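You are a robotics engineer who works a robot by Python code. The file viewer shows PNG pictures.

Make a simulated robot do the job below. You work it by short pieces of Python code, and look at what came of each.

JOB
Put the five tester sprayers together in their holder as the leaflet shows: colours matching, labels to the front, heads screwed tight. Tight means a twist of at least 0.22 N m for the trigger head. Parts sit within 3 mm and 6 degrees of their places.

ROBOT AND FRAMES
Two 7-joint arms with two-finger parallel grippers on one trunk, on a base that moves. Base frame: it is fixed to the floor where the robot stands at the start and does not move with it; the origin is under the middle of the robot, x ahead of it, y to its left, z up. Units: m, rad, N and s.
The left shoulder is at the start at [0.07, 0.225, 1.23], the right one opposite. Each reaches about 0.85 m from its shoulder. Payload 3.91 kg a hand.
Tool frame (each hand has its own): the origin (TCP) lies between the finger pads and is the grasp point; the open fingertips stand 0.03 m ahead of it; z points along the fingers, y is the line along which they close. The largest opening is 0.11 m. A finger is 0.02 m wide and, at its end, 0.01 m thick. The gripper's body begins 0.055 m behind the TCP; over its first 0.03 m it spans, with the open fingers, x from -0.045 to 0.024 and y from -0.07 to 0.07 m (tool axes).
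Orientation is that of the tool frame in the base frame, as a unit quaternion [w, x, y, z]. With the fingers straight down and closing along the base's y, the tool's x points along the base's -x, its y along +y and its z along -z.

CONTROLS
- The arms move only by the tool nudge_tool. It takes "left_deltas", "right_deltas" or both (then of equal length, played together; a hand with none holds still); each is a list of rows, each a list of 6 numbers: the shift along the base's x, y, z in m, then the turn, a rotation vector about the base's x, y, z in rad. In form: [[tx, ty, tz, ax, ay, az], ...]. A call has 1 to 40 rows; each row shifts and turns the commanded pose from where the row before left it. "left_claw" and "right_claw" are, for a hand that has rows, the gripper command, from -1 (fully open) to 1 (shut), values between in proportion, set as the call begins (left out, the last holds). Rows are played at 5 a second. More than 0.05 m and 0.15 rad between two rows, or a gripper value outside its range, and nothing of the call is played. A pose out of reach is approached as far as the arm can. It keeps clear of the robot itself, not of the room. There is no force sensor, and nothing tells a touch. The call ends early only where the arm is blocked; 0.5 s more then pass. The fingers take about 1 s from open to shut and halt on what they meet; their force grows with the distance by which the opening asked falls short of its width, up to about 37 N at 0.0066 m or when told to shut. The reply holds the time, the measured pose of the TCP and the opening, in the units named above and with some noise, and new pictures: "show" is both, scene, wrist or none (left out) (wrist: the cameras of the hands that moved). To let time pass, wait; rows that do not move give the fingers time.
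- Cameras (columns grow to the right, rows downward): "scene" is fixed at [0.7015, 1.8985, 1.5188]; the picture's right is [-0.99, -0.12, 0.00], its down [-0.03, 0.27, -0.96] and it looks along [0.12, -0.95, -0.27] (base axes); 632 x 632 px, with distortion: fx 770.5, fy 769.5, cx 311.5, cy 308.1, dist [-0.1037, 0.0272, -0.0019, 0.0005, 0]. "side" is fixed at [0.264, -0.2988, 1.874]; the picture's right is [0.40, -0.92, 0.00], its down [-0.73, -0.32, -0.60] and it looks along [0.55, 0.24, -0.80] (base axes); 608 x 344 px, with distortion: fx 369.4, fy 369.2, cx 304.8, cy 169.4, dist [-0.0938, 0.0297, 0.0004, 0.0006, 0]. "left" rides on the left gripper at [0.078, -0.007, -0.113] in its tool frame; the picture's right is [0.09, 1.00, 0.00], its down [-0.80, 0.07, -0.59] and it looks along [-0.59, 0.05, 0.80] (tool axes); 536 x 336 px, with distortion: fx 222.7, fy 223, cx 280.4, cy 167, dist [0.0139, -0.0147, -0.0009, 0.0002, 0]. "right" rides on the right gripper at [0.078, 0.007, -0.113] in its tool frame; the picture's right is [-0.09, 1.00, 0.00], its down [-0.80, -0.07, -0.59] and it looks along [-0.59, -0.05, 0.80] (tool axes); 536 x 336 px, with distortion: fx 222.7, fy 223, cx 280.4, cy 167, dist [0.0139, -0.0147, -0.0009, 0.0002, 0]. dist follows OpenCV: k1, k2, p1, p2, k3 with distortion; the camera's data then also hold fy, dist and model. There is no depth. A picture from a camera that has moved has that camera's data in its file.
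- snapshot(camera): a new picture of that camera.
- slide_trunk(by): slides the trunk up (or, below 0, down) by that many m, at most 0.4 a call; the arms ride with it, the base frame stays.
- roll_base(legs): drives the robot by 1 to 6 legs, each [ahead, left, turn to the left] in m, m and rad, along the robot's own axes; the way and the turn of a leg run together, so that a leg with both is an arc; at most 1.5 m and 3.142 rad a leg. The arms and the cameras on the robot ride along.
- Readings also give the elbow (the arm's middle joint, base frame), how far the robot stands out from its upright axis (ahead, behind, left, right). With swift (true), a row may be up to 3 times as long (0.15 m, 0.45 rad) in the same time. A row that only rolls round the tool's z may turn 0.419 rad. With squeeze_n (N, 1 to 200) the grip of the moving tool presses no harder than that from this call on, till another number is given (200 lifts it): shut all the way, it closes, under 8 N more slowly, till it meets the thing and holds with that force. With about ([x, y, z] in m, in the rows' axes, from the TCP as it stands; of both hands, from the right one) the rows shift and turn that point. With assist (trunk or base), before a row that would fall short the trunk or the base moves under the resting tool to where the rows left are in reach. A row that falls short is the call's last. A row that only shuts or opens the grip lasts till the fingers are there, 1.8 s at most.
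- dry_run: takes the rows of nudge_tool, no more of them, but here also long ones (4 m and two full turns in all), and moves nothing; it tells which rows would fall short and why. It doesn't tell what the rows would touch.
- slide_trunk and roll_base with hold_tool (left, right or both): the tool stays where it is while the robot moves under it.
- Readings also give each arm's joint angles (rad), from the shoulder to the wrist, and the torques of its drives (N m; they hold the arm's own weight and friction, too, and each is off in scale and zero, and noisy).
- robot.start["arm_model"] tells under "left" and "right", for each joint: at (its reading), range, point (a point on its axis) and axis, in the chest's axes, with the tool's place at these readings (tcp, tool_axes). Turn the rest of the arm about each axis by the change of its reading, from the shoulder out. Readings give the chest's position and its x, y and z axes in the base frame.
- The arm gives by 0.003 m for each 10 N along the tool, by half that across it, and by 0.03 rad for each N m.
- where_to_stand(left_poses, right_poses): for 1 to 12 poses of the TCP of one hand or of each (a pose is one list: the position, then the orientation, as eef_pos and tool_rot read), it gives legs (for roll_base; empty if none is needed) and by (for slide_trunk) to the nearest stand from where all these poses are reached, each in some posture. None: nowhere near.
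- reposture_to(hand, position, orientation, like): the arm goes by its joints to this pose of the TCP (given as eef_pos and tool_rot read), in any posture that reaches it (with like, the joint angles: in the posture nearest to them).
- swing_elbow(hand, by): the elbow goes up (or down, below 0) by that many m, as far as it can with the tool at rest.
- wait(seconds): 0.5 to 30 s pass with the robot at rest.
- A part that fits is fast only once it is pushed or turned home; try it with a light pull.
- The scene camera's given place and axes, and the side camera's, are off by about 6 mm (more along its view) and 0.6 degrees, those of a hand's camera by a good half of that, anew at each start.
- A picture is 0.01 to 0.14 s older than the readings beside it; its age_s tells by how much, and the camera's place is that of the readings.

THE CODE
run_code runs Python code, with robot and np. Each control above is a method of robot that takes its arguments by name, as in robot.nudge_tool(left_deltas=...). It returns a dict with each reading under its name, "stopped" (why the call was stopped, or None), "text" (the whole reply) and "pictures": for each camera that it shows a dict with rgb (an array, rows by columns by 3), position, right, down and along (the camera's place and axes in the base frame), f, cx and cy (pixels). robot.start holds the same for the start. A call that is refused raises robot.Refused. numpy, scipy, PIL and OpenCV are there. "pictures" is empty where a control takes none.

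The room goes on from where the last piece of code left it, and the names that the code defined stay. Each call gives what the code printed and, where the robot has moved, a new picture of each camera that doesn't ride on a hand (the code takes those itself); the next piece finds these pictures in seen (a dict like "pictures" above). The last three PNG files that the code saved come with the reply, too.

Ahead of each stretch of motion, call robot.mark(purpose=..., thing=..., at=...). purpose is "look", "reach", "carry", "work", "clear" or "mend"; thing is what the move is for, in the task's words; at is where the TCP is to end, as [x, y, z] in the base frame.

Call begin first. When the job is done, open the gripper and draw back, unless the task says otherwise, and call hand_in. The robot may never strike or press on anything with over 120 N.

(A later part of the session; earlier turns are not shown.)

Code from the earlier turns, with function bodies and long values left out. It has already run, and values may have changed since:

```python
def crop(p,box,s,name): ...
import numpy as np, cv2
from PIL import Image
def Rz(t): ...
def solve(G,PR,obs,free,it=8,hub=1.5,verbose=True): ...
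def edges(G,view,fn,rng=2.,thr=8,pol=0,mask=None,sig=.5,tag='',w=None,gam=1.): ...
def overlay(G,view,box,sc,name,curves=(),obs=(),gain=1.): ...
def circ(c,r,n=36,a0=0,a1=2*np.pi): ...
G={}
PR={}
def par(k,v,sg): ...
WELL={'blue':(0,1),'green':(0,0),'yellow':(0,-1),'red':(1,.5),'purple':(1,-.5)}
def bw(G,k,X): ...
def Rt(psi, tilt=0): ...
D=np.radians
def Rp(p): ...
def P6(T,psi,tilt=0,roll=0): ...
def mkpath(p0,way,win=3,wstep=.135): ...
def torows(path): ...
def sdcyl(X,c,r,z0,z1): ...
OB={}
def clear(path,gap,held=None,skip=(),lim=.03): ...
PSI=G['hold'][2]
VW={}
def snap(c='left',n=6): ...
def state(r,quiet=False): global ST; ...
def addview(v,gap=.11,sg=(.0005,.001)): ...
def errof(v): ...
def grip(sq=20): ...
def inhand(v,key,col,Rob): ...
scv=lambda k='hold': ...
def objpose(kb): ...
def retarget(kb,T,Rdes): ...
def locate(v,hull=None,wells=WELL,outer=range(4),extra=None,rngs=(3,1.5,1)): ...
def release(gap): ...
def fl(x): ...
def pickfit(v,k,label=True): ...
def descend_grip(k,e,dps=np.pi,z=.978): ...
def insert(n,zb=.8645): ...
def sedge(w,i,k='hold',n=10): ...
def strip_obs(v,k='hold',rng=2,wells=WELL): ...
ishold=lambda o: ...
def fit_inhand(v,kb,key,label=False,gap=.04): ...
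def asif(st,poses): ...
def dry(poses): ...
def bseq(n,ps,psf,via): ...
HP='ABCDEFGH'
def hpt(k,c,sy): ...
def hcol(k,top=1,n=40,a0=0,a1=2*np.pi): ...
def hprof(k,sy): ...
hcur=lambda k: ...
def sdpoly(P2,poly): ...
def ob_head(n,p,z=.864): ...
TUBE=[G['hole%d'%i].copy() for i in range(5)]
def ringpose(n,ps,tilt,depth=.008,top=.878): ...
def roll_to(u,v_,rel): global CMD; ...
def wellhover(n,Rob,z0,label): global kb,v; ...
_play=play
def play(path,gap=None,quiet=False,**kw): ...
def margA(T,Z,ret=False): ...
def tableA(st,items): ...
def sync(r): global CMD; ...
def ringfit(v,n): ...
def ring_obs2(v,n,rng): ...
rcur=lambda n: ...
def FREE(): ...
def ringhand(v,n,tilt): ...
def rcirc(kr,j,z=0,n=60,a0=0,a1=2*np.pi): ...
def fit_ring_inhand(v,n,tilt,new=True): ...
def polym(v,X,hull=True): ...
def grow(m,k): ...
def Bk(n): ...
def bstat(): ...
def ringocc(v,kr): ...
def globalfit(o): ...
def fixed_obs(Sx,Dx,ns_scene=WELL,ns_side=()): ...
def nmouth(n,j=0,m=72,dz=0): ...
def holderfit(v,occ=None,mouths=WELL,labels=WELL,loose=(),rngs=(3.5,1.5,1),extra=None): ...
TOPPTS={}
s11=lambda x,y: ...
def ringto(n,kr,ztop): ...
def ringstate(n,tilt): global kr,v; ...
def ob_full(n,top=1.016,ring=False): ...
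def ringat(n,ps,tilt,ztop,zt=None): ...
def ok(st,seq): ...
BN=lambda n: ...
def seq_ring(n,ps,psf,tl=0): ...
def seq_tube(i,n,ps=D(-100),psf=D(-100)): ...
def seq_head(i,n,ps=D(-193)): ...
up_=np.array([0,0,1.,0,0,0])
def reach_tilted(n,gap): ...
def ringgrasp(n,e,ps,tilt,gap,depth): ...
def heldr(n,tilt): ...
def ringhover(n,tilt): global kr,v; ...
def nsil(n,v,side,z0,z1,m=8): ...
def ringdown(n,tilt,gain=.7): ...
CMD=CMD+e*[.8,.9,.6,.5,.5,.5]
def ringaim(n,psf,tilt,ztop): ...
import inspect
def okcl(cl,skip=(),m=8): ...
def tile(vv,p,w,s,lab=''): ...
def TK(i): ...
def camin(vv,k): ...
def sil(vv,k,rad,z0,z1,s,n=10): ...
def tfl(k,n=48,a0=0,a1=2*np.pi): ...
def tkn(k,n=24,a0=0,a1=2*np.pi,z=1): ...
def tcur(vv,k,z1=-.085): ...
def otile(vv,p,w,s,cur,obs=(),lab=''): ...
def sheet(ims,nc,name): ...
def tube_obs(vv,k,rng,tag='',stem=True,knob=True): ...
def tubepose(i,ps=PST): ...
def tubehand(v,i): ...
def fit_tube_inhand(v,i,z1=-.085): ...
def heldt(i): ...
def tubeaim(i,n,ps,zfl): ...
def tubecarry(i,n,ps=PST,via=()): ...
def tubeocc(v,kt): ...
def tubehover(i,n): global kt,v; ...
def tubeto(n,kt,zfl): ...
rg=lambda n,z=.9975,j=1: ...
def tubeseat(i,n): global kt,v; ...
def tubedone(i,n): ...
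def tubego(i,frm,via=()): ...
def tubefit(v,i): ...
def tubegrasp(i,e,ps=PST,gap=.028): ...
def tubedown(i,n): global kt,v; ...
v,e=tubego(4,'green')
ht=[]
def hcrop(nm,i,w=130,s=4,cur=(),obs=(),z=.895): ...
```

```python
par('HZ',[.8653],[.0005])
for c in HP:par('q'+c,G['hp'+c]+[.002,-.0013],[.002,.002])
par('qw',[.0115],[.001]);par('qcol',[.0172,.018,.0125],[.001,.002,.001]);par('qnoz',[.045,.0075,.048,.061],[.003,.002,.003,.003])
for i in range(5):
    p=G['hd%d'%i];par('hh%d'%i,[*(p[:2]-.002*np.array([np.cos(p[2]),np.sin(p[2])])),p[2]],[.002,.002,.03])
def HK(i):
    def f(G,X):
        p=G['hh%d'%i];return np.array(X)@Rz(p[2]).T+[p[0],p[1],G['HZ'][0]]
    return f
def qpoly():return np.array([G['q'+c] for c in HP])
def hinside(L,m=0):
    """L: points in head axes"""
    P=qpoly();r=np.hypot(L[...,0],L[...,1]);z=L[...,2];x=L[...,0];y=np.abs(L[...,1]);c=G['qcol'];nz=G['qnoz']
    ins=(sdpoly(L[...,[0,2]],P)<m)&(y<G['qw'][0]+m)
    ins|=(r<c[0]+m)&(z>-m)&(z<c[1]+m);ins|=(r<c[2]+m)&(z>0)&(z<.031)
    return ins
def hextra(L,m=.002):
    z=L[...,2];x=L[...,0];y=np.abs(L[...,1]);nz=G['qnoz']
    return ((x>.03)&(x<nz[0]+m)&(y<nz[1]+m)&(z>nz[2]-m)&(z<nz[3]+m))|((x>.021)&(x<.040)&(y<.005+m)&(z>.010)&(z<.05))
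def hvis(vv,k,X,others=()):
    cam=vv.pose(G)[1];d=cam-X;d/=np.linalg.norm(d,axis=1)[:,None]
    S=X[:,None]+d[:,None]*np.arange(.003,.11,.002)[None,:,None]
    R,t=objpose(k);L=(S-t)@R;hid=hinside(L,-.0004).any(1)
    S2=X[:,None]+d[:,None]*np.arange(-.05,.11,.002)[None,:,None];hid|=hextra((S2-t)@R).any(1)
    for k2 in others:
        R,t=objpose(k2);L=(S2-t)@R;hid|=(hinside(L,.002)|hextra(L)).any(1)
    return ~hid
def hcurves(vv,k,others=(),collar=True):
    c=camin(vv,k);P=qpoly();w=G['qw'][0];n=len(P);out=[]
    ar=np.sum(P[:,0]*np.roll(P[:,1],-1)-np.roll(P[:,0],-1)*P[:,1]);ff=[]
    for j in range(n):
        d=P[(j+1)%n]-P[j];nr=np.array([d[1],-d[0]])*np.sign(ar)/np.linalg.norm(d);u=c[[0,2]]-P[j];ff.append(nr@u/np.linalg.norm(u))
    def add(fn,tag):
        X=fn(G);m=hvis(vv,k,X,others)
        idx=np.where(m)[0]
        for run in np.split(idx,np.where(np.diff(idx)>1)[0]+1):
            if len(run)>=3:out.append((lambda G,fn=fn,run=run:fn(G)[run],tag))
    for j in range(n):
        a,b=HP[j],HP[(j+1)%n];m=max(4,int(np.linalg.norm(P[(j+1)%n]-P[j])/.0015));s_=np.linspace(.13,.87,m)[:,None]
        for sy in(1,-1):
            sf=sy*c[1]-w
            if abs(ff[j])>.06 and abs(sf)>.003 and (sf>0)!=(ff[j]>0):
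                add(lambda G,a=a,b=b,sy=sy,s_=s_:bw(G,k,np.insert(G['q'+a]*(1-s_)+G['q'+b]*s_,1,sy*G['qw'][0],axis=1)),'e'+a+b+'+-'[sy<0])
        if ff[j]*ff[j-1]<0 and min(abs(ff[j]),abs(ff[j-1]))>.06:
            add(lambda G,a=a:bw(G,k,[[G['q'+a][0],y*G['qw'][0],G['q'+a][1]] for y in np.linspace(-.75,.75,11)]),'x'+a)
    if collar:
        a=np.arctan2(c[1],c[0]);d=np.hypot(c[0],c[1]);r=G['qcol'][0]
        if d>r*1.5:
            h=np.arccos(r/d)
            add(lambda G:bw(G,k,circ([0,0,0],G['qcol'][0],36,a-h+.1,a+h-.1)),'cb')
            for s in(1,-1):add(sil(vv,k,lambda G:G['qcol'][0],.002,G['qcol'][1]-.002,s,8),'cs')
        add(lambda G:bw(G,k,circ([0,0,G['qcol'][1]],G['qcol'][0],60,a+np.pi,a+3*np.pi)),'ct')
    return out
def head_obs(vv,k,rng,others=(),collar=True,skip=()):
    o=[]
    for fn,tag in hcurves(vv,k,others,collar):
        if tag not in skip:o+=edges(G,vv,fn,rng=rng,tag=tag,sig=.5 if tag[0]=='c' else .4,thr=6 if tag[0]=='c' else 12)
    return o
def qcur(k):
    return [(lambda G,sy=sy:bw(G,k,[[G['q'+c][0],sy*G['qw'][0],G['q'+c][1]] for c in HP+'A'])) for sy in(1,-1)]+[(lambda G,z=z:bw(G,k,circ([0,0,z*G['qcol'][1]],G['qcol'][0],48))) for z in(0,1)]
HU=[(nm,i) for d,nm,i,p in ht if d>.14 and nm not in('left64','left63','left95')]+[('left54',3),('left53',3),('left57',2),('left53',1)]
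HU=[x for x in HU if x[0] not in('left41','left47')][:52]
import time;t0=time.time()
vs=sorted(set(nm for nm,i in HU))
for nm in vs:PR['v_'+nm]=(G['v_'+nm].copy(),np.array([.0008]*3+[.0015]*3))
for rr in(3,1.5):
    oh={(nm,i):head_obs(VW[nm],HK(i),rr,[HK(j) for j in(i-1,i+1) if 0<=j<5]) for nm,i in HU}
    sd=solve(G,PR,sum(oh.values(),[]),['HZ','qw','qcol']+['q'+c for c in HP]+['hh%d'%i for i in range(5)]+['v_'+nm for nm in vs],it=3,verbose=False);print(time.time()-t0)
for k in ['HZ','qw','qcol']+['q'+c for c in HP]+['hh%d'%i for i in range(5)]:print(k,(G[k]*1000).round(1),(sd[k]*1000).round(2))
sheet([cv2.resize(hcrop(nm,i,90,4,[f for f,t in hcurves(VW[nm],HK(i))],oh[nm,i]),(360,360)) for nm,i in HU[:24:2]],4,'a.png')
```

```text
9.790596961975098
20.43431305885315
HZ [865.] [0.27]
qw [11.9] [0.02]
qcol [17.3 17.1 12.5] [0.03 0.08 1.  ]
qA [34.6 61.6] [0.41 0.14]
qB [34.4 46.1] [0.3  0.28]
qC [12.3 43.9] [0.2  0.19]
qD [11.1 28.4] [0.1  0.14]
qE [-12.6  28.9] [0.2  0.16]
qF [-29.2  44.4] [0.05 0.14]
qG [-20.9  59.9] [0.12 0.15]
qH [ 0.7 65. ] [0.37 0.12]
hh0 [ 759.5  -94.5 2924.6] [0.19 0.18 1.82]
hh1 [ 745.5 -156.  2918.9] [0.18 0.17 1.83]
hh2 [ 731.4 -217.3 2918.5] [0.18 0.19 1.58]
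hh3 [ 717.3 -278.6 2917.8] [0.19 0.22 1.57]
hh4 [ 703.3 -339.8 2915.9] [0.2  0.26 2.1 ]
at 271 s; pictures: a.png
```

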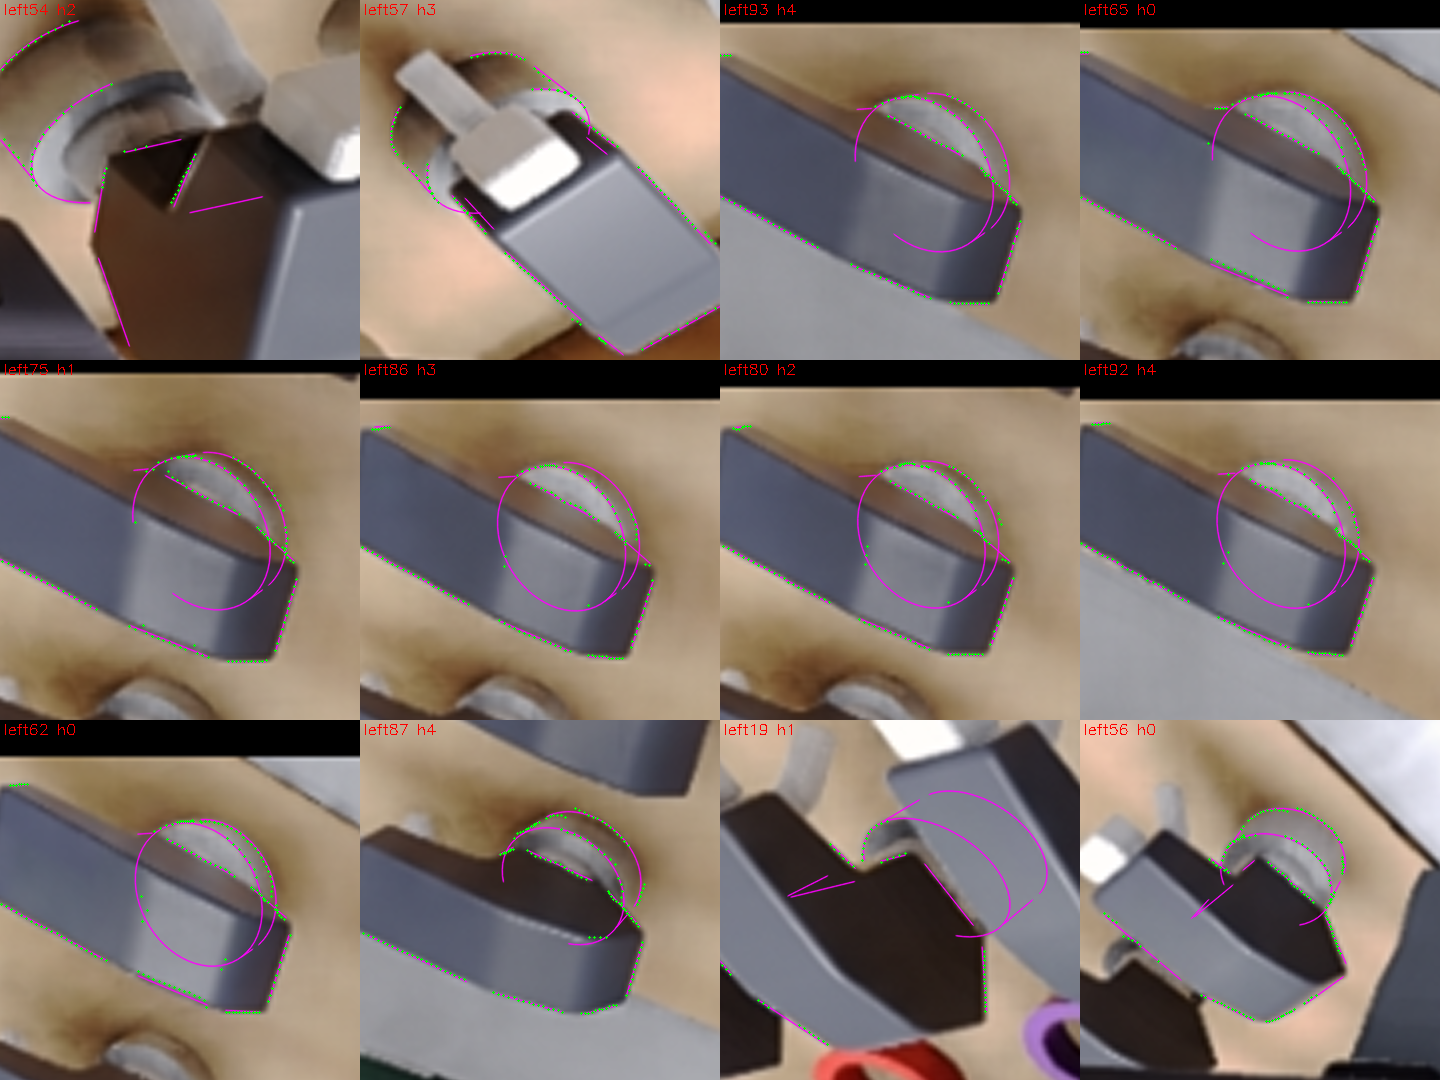

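```python
def sdp(p,P):
    a=P;b=np.roll(P,-1,0);e=b-a;w=p[...,None,:]-a;t=np.clip((w*e).sum(-1)/(e*e).sum(-1),0,1);d=np.linalg.norm(w-t[...,None]*e,axis=-1).min(-1)
    y=p[...,None,1];cr=((a[:,1]>y)!=(b[:,1]>y))&(p[...,None,0]<a[:,0]+(y-a[:,1])*e[:,0]/np.where(e[:,1]==0,1e-12,e[:,1]))
    return np.where(cr.sum(-1)%2==1,-d,d)
print(sdpoly(np.array([[0,.05]]),qpoly()),sdp(np.array([[0,.05]]),qpoly()))
def hinside(L,m=0):
    P=qpoly();r=np.hypot(L[...,0],L[...,1]);z=L[...,2];x=L[...,0];y=np.abs(L[...,1]);c=G['qcol']
    ins=(sdp(L[...,[0,2]],P)<m)&(y<G['qw'][0]+m)
    ins|=(r<c[0]+m)&(z>-m)&(z<c[1]+m);ins|=(r<c[2]+m)&(z>0)&(z<.031)
    return ins
for rr in(2,1.2,1):
    oh={(nm,i):head_obs(VW[nm],HK(i),rr,[HK(j) for j in(i-1,i+1) if 0<=j<5]) for nm,i in HU}
    sd=solve(G,PR,sum(oh.values(),[]),['HZ','qw','qcol']+['q'+c for c in HP]+['hh%d'%i for i in range(5)]+['v_'+nm for nm in vs],it=2,verbose=False)
for k in ['HZ','qw','qcol']+['q'+c for c in HP]+['hh%d'%i for i in range(5)]:print(k,(G[k]*1000).round(1),(sd[k]*1000).round(2))
from collections import defaultdict
dd=defaultdict(list)
for x in sum(oh.values(),[]):dd[x.tag]+=list(x.res(G))
print({k:(len(x),round(float(np.mean(x)),2),round(float(np.std(x)),2)) for k,x in dd.items()})
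sel=[('left54',2),('left53',2),('left57',3),('left19',0),('left65',0),('left16',1),('left18',0),('left49',0),('left56',0),('left30',4),('left9',3),('left27',3)]
sheet([cv2.resize(hcrop(nm,i,100,4,[f for f,t in hcurves(VW[nm],HK(i))],oh.get((nm,i),[])),(380,380)) for nm,i in sel],4,'a.png')
```

```text
[0.0137] [-0.0137]
HZ [865.] [0.27]
qw [12.] [0.02]
qcol [17.3 17.1 12.5] [0.03 0.07 1.  ]
qA [34.6 61.5] [0.32 0.13]
qB [34.3 46.3] [0.26 0.26]
qC [12.  43.7] [0.18 0.17]
qD [11.2 28.5] [0.09 0.13]
qE [-12.5  28.8] [0.2  0.16]
qF [-29.2  44.3] [0.05 0.13]
qG [-20.8  59.9] [0.12 0.14]
qH [ 0.7 64.8] [0.38 0.12]
hh0 [ 759.5  -94.6 2924. ] [0.19 0.17 1.73]
hh1 [ 745.5 -156.  2916.8] [0.18 0.17 1.72]
hh2 [ 731.4 -217.3 2919.3] [0.18 0.19 1.53]
hh3 [ 717.4 -278.7 2918.1] [0.19 0.22 1.49]
hh4 [ 703.3 -339.9 2915.5] [0.2  0.26 2.04]
{'eBC+': (36, 0.32, 0.25), 'eDE+': (48, 0.07, 0.27), 'xD': (58, 0.1, 0.36), 'eGH-': (55, 0.23, 0.27), 'cb': (1068, -0.0, 0.33), 'cs': (419, -0.12, 0.32), 'ct': (1132, 0.03, 0.27), 'eEF+': (41, 0.18, 0.18), 'eHA-': (69, 0.17, 0.23), 'eAB+': (31, -0.0, 0.26), 'eAB-': (116, 0.08, 0.24), 'eGH+': (492, -0.01, 0.3), 'xG': (87, -0.06, 0.18), 'eHA+': (877, 0.01, 0.23), 'eBC-': (82, 0.24, 0.26), 'eDE-': (624, 0.01, 0.23), 'eEF-': (570, 0.1, 0.25), 'eFG+': (401, 0.05, 0.22), 'xF': (361, -0.04, 0.16), 'eCD-': (137, 0.11, 0.3), 'eFG-': (53, 0.22, 0.27)}
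at 271 s; pictures: a.png
```

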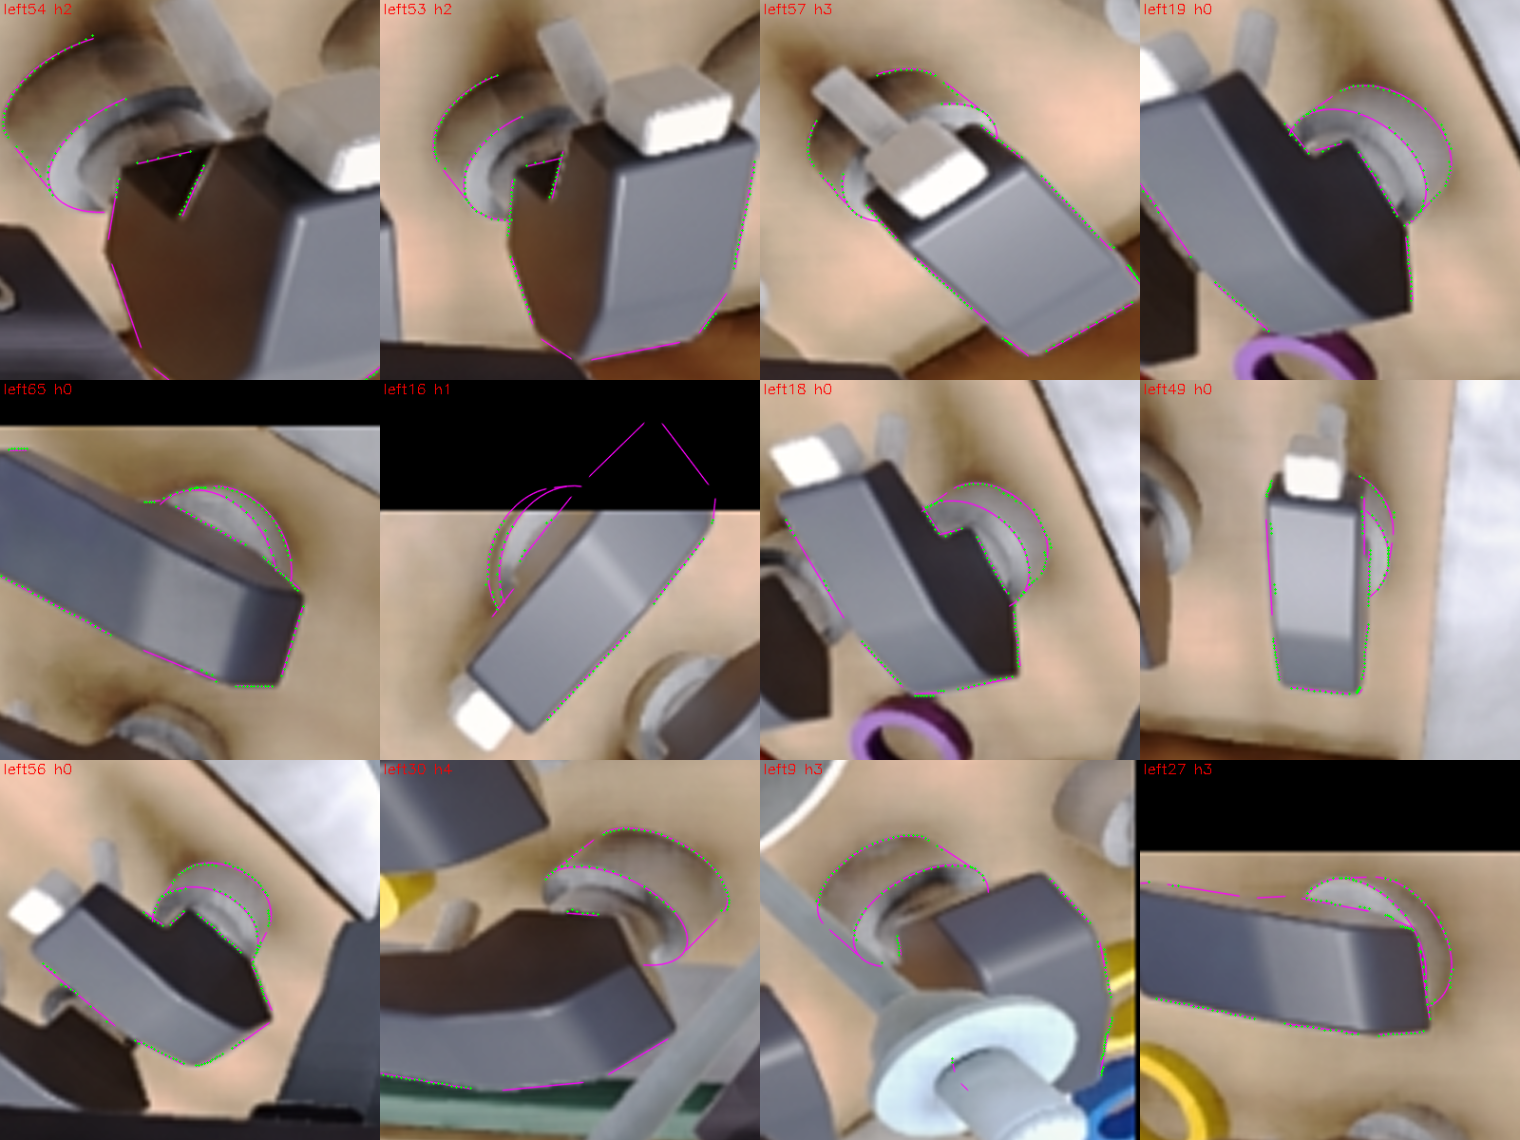

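```python
ims=[robot.snapshot(camera='scene')['pictures']['scene']['rgb'].astype(np.float32) for _ in range(8)]
av=np.mean(ims,0)
src=np.float32([[64,322],[175,274],[238,388],[143,465]]);W,H=1300,1000
M=cv2.getPerspectiveTransform(src,np.float32([[0,0],[W,0],[W,H],[0,H]]))
Image.fromarray(np.clip(cv2.warpPerspective(av,M,(W,H),flags=cv2.INTER_LANCZOS4),0,255).astype(np.uint8)).save('a.png')
c=[]
for nm,vv in VW.items():
    if vv.cam in('left','right'):
        X=np.array([[1.10,.62,.92]]);zc=(vv.R@(X[0]-vv.t))[2]
        p=vv.proj(G,X)[0]
        if zc>.05 and 0<p[0]<536 and 0<p[1]<336:c.append((nm,round(float(zc),2),p.round(0).tolist()))
print(c);print(ST['time'],ST['left_finger_gap'],CMD)
```

```text
[('left44', 0.46, [461.0, 197.0]), ('left45', 0.45, [463.0, 200.0]), ('left46', 0.43, [471.0, 216.0])]
271.4 0.0088 [ 0.8014  0.0346  1.0492 -1.3963  0.      0.    ]
at 271 s; pictures: a.png
```

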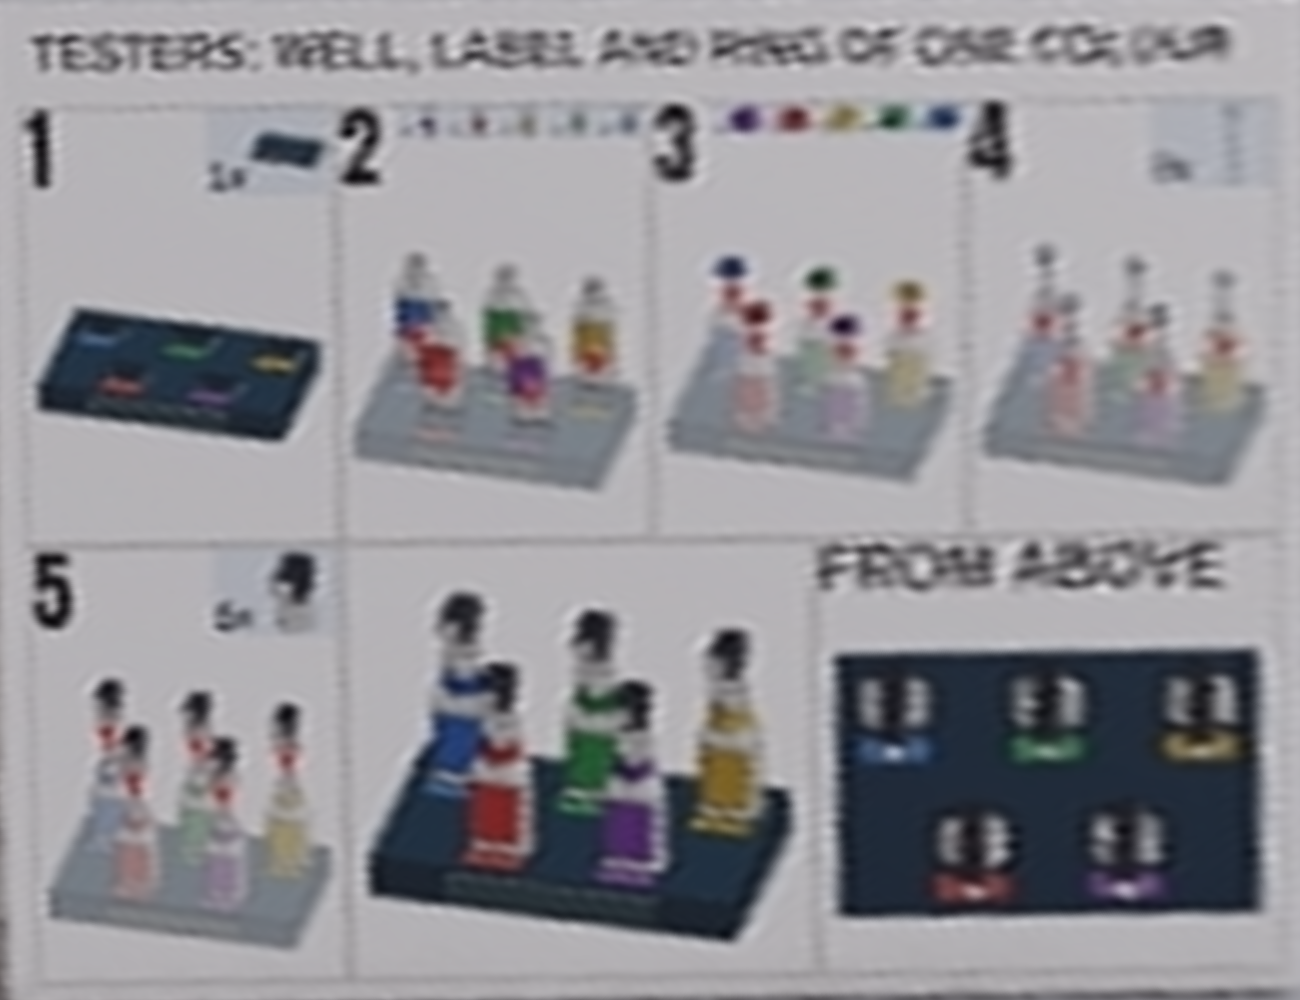

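```python
def ob_head2(name,p,z):
    P=qpoly().copy();p=np.array(p,float)
    def f(X):
        L=(X-[p[0],p[1],z])@Rz(p[2])
        def pr(P,w):
            a_=sdp(L[...,[0,2]],P);b_=np.abs(L[...,1])-w
            return np.where((a_>0)|(b_>0),np.hypot(np.maximum(a_,0),np.maximum(b_,0)),np.maximum(a_,b_))
        return np.minimum(np.minimum(pr(P,.012),pr(np.array([[.022,.047],[.032,.011],[.040,.013],[.046,.047],[.046,.062],[.03,.062]]),.008)),np.minimum(sdcyl(X,p,.0175,z,z+.0175),sdcyl(X,p,.0125,z,z+.03)))
    OB[name]=f
for i in range(5):ob_head2('H%d'%i,G['hh%d'%i],G['HZ'][0])
HGZ=.0635
def headpose(i,side):   # side 0: camera behind the head, 1: camera on the nozzle side
    p=G['hh%d'%i];return P6([p[0],p[1],G['HZ'][0]+HGZ],p[2]-(np.pi if side else 2*np.pi),0)
print(list(OB))
for i in range(5):
    for side in(0,1):
        g=headpose(i,side);print(i,side,clear(np.array([g,g+up_*.02]),.044),dry(np.array([CMD+up_*.04,np.r_[g[:2],1.09,g[3:]],g+up_*.045,g]))[:120])
print([ (j['range']) for j in robot.start['arm_model']['left']['joints']] if 'joints' in robot.start['arm_model']['left'] else robot.start['arm_model']['left'].keys())
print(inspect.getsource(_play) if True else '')
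```

```text
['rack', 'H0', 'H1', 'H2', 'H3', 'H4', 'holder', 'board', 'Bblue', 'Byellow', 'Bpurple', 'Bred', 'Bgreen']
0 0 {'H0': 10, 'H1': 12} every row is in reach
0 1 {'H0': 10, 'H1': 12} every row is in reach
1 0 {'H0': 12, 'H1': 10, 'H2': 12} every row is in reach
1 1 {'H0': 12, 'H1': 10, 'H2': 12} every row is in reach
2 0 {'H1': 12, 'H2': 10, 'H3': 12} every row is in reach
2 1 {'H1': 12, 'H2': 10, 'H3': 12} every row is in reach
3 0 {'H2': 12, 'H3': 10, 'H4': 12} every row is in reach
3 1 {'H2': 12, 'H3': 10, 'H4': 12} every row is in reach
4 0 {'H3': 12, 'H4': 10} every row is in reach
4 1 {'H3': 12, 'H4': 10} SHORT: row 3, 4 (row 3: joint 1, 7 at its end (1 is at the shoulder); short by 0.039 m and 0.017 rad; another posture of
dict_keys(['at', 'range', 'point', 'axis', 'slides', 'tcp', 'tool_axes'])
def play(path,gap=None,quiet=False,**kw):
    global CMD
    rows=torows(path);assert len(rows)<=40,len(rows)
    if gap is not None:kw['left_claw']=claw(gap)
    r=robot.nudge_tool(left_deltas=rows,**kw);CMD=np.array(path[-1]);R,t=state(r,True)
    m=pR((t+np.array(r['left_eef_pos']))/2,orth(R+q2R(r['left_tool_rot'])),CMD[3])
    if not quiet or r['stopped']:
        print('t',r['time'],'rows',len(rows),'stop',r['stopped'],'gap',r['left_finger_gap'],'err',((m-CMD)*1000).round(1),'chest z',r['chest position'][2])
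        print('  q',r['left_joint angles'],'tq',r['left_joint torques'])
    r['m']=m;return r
at 271 s; pictures: scene, side
```

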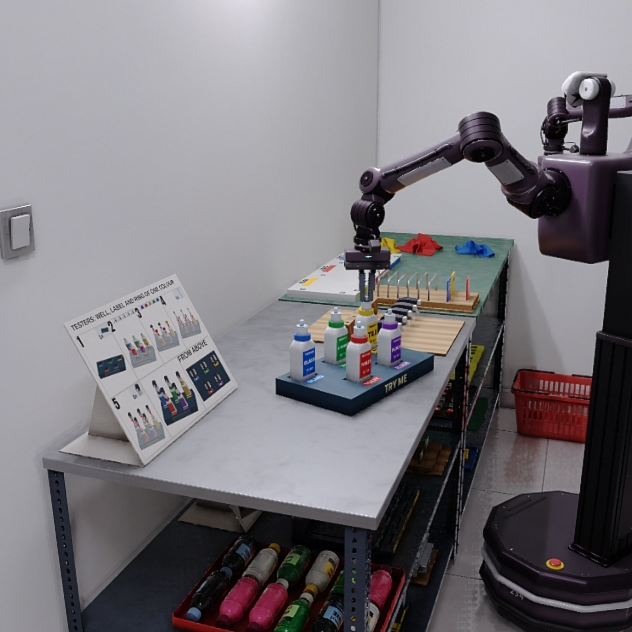

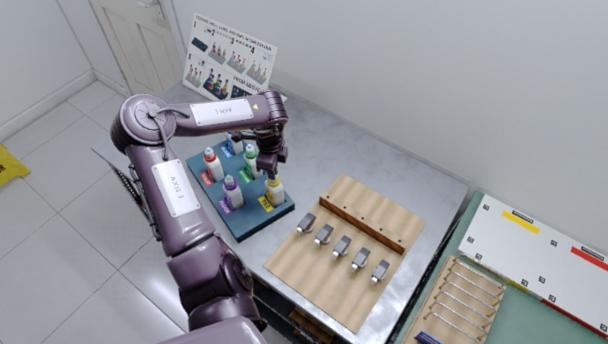

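```python
HGAP=.046
def headfit(v,i):
    k='hh%d'%i;js=[j for j in (i,i+1) if j<5]
    for j in js:PR['hh%d'%j]=(G['hh%d'%j].copy(),np.array([.001,.001,.02]) if j==i else np.array([.0004,.0004,.005]))
    for rr in(3,1.5,1):
        o=sum([head_obs(v,HK(j),rr,[HK(m) for m in(j-1,j+1) if i<=m<5]) for j in js],[])
        solve(G,PR,o,['v_'+v.name]+['hh%d'%j for j in js],verbose=False)
    e=errof(v);print(k,(G[k]*1000).round(1),'err',(e*1000).round(1),'n',sum(len(x.uv) for x in o),'rms %.2f'%np.sqrt(np.mean(np.concatenate([x.res(G) for x in o])**2)));return e,o
g=headpose(0,1);hv=g+up_*.045
a=CMD+up_*.028;b=P6([.775,-.05,1.075],D(-45),0);d=hv+up_*.035;d[3]-=D(6)
path=mkpath(CMD,[(a,.016),(b,.035),(d,.035),(hv,.018)])
cl=clear(path,HGAP);print(len(path),cl);okcl(cl,('Byellow','H0'),11)
t=robot.dry_run(left_deltas=torows(np.vstack([path,g])))['text'];assert 'every' in t,t
robot.mark(purpose='clear',thing='dip tube',at=fl(a));release(.03)
robot.mark(purpose='reach',thing='trigger head',at=fl(hv))
r=play(path,HGAP)
v=snap();addview(v,ST['left_finger_gap'],(.001,.002))
e,o=headfit(v,0)
overlay(G,v,(130,0,400,210),4.5,'a.png',qcur(HK(0))+qcur(HK(1)),o)
crop(snap('scene').rgb,(280,290,420,400),8,'b.png')
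```

```text
15 {'H0': 17, 'H1': 22, 'Byellow': 10}
open 0.0298 t 272.1
t 275.3 rows 14 stop None gap 0.0461 err [-2.2 -1.   0.7  2.1 -6.1  0.3] chest z 1.279
  q [0.326, 1.813, -0.648, 1.957, -1.199, 0.101, 2.45] tq [7.06, 14.41, 7.43, -1.31, -0.06, 0.16, -0.11]
hh0 [ 759.5  -94.9 2914.9] err [-1.7 -1.8 -0.2  0.3 -6.   2.3] n 198 rms 0.22
at 275 s; pictures: scene, side, a.png, b.png
```

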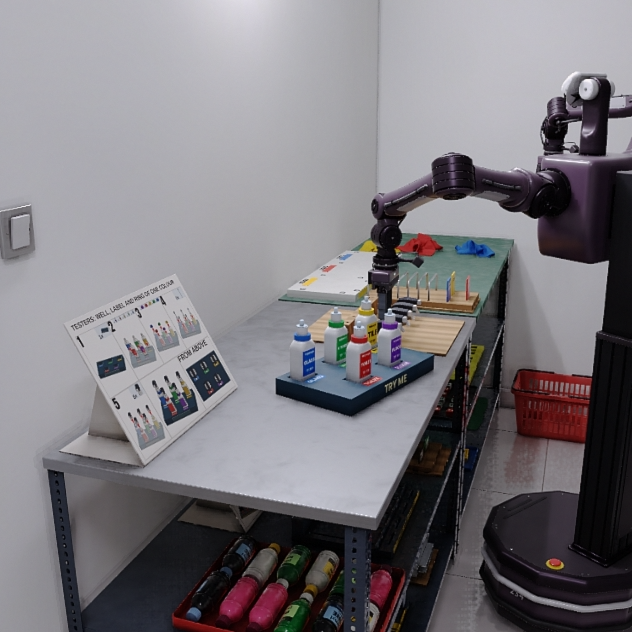

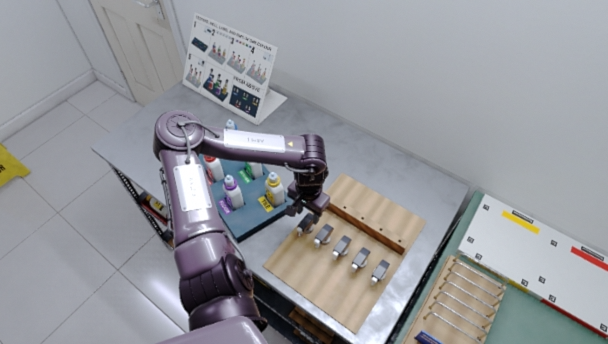

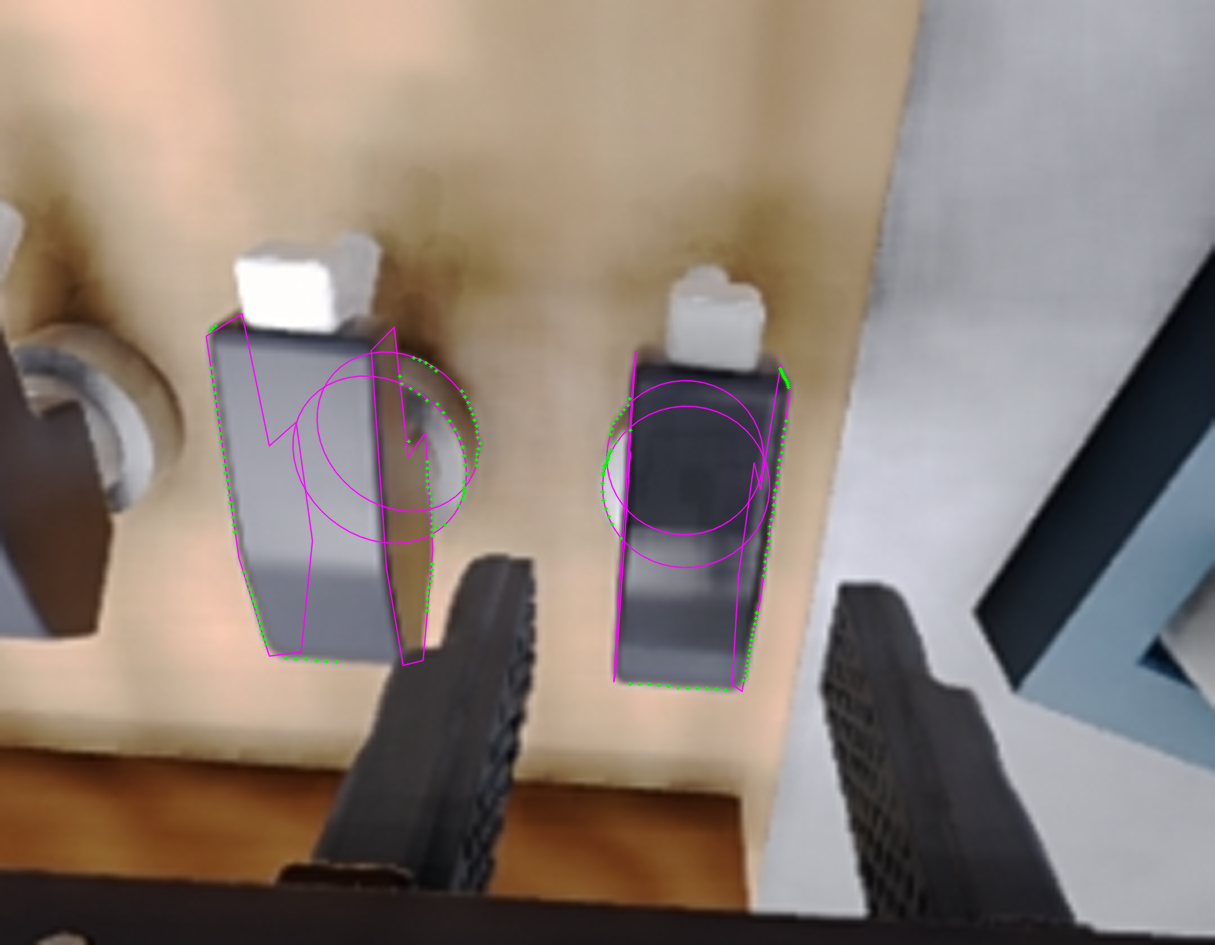

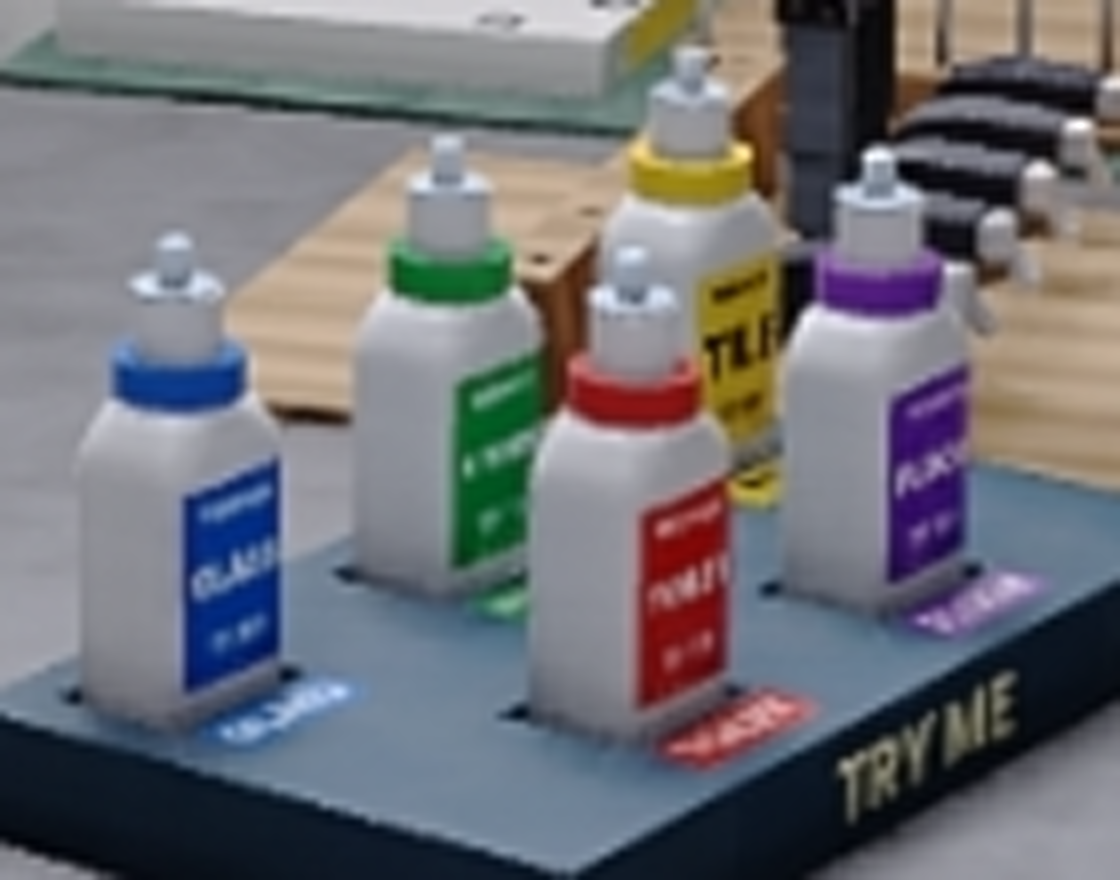

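```python
SIDE={}
def headhand(v,i):
    f=inhand(v,'ih%d'%i,'h',Rt(0,0).T@Rz(np.pi*SIDE[i]));f.z0=0;return f
def fit_head_inhand(v,i,others=()):
    key='ih%d'%i;kh=headhand(v,i)
    for rr in(2.5,1.5,1):
        o=head_obs(v,kh,rr,others);sd=solve(G,PR,o,[key],verbose=False)
    print(key,(G[key]*1000).round(1),(sd[key]*1000).round(1),[(x.tag,len(x.uv),float(x.res(G).mean().round(2)),float(x.res(G).std().round(2))) for x in o]);return kh,o
def headgrasp(i,e,side):
    SIDE[i]=side;g=headpose(i,side);g[:3]-=Rp(g)[:,1]*.0002;g=g-e*[.8,.8,.5,.6,.6,.6]
    robot.mark(purpose='reach',thing='trigger head',at=fl(g))
    r=play(mkpath(CMD,[(g+up_*.015,.018),(g,.010)]),HGAP);r=grip(200)
    v=snap();addview(v,ST['left_finger_gap'],(.001,.002))
    assert .019<ST['left_finger_gap']<.025
    par('ih%d'%i,[0,0.0002,HGZ,0,0,0],[.001,.0003,.0007,.004,.006,.005]);kh,o=fit_head_inhand(v,i)
    overlay(G,v,(200,10,370,205),5,'a.png',qcur(kh),o)
    return v,kh,o
v,kh,o=headgrasp(0,e,1)
```

```text
t 276.8 rows 6 stop None gap 0.0461 err [-0.5 -0.5  0.4  0.5 -4.   6.7] chest z 1.279
  q [0.271, 1.728, -0.689, 1.895, -1.131, 0.01, 2.407] tq [7.46, 13.75, 7.1, -0.5, -0.08, -0.07, -0.07]
gap 0.0246 t 278.0 [7.51, 14.41, 6.78, -0.29, 0.03, 0.08, -0.05]
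ih0 [ 0.8  0.4 63.8 -0.3  1.2 -0.8] [0.3 0.1 0.3 2.8 5.2 4. ] [('eAB+', 10, 0.18, 0.17), ('eAB-', 10, -0.09, 0.25), ('xG', 11, 0.04, 0.15), ('eHA+', 4, -0.46, 0.12), ('eHA-', 4, 0.21, 0.11), ('cb', 4, 0.18, 0.38), ('cs', 5, -0.49, 0.3), ('ct', 4, -0.06, 0.61)]
at 278 s; pictures: scene, side, a.png
```

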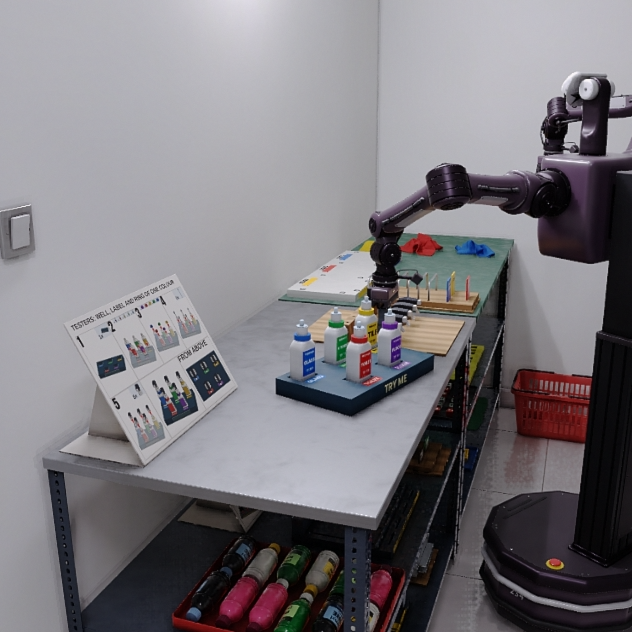

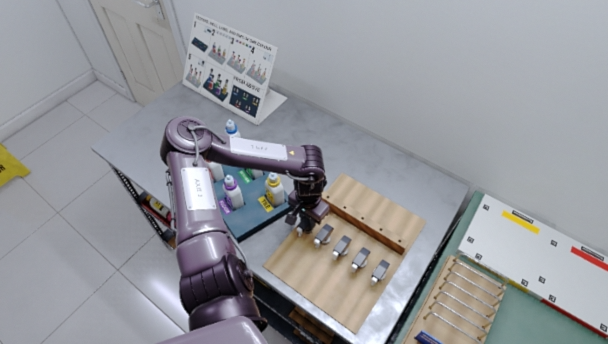

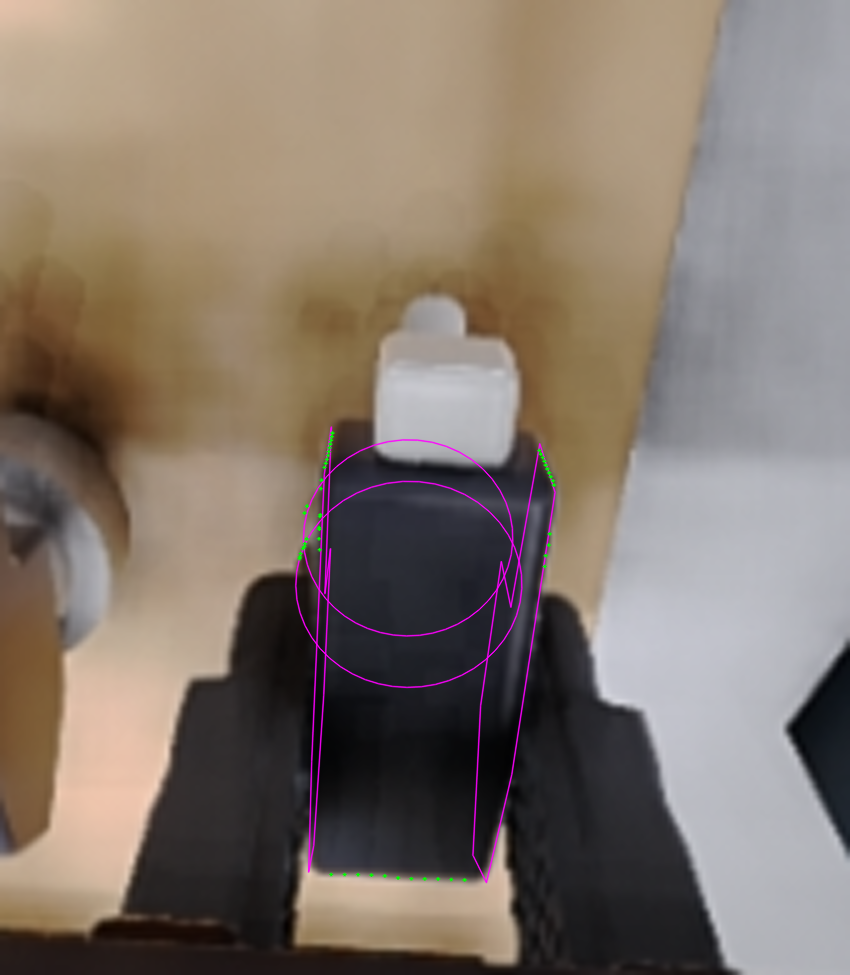

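```python
FRONT=G['hold'][2]+np.pi
def headpts():
    P=qpoly();pts=[[x,s*.012,z] for x,z in P for s in(1,-1)]+[[x,s*.008,z] for x,z in([.046,.047],[.046,.062],[.040,.012],[.032,.011]) for s in(1,-1)]
    return np.vstack([pts]+[circ([0,0,z],.0175,12) for z in(0,.017)])
def heldh(i):
    return headpts()@(Rt(0,0).T@Rz(np.pi*SIDE[i])).T+G['ih%d'%i][:3]
def headaim(i,n,ps,zb):
    return P6(np.r_[BN(n),zb]-Rt(ps,0)@G['ih%d'%i][:3],ps,0)
def headocc(v,kh):
    H=headpts();return polym(v,bw(G,kh,H[:16]))|polym(v,bw(G,kh,H[16:24]))|polym(v,bw(G,kh,H[24:]))
def headcarry(i,n,ps,zc=1.125,via=None,go=True):
    OB.pop('H%d'%i,None)
    tg=headaim(i,n,ps,1.0215);top=tg.copy();top[2]=max(zc-.005,tg[2]+.028)
    L=np.linalg.norm(tg[:2]-CMD[:2]);dps=ps-CMD[3]
    a=CMD+up_*.03;a2=CMD+up_*.085;a2[3]+=dps*.05
    b=CMD.copy();b[:2]+=(tg[:2]-CMD[:2])*min(.5,max(.04,L-.36 if n in('blue','red') else 0,(CMD[1]*-1-.06)*.8)/L);b[2]=zc;b[3]+=dps*.45
    path=mkpath(CMD,[(a,.018),(a2,.035),(b,.042)]+(via or [])+[(top,.042),(tg,.013)])
    cl=clear(path,.0246,heldh(i));print(len(path),cl)
    if not go:return path
    okcl(cl,('board','B'+n),10)
    t=robot.dry_run(left_deltas=torows(np.vstack([path,tg-up_*.024])))['text'];assert 'every' in t,t
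    robot.mark(purpose='carry',thing='trigger head',at=fl(tg))
    return play(path)
def headhover(i,n,show=True):
    global v,kh
    v=snap();addview(v,ST['left_finger_gap'],(.001,.002));kh=headhand(v,i)
    o=holderfit(v,headocc(v,kh),mouths=());R,t=objpose(kh)
    print('collar-neck',((t[:2]-BN(n))*1000).round(1),'bottom z %.4f'%t[2],'lean',(R[:2,2]*1000).round(1),'nozzle-front %.1f'%np.degrees((np.arctan2(R[1,0],R[0,0])-FRONT+np.pi)%(2*np.pi)-np.pi));bstat()
    if show:
        overlay(G,v,(100,0,460,210),3.5,'a.png',qcur(kh)+[nmouth(n,1)]+scv(),o)
        sc=snap('scene');pp=sc.proj(G,bw(G,kh,[[0,0,0]]))[0]
        sheet([otile(sc,pp,44,15,[]),otile(sc,pp,44,15,qcur(kh)+[nmouth(n,1)])],2,'b.png')
    return t
for n_ in WELL:TOPPTS[n_]=[circ([*BN(n_),1.03],.006,8)]
p_=headcarry(0,'blue',PSI,go=False);print(p_.round(3))
```

```text
21 {'H1': 23, 'Bblue': 24, '*H1': 30, '*board': -1, '*Bblue': 4, '*Byellow': 30, '*Bgreen': 28}
[[ 0.761 -0.094  0.929 -0.227  0.004 -0.001]
 [ 0.761 -0.094  0.933 -0.227  0.004 -0.001]
 [ 0.761 -0.094  0.946 -0.227  0.004 -0.001]
 [ 0.761 -0.094  0.969 -0.231  0.004 -0.001]
 [ 0.761 -0.093  1.    -0.241  0.004 -0.001]
 [ 0.765 -0.086  1.036 -0.268  0.004 -0.001]
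 [ 0.77  -0.075  1.073 -0.308  0.004 -0.001]
 [ 0.777 -0.06   1.107 -0.347  0.004 -0.001]
 [ 0.79  -0.035  1.123 -0.376  0.003 -0.001]
 [ 0.807 -0.     1.124 -0.396  0.003 -0.001]
 [ 0.824  0.036  1.124 -0.415  0.003 -0.001]
 [ 0.842  0.071  1.123 -0.434  0.002 -0.001]
 [ 0.86   0.107  1.122 -0.454  0.002 -0.001]
 [ 0.877  0.143  1.122 -0.473  0.001 -0.   ]
 [ 0.895  0.178  1.121 -0.492  0.001 -0.   ]
 [ 0.912  0.214  1.121 -0.511  0.    -0.   ]
 [ 0.927  0.244  1.118 -0.527  0.    -0.   ]
 [ 0.933  0.256  1.11  -0.534  0.    -0.   ]
 [ 0.933  0.257  1.098 -0.534  0.     0.   ]
 [ 0.933  0.257  1.089 -0.534  0.     0.   ]
 [ 0.933  0.257  1.085 -0.534  0.     0.   ]]
at 278 s; pictures: none, as the robot has not moved
```

```python
r=headcarry(0,'blue',PSI);t=headhover(0,'blue')
```

```text
21 {'H1': 23, 'Bblue': 24, '*H1': 30, '*board': -1, '*Bblue': 4, '*Byellow': 30, '*Bgreen': 28}
t 282.5 rows 20 stop None gap 0.0246 err [-0.7  1.1 -0.5  2.2 -3.7  3.1] chest z 1.2788
  q [-0.656, 1.923, -0.707, 0.513, -0.646, 1.281, 1.491] tq [6.4, 19.51, -1.46, -11.15, -0.01, -0.06, -0.08]
view left101 n 231 rms 0.33 corr [ 0.2  0.4 -0.4  0.7  0.3 -0.6] err [-0.7  0.5 -0.3 -0.1 -1.8  3.7] []
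collar-neck [-0.7  0.3] bottom z 1.0212 lean [ 0.6 -4.9] nozzle-front -0.0
{'blue': ([-0.5, -1.0], 0.1), 'green': ([-0.6, 1.7], -0.2), 'yellow': ([-0.0, 1.0], -1.3), 'red': ([-0.5, 0.4], -0.1), 'purple': ([-0.6, 0.4], -0.3)}
at 282 s; pictures: scene, side, a.png, b.png
```

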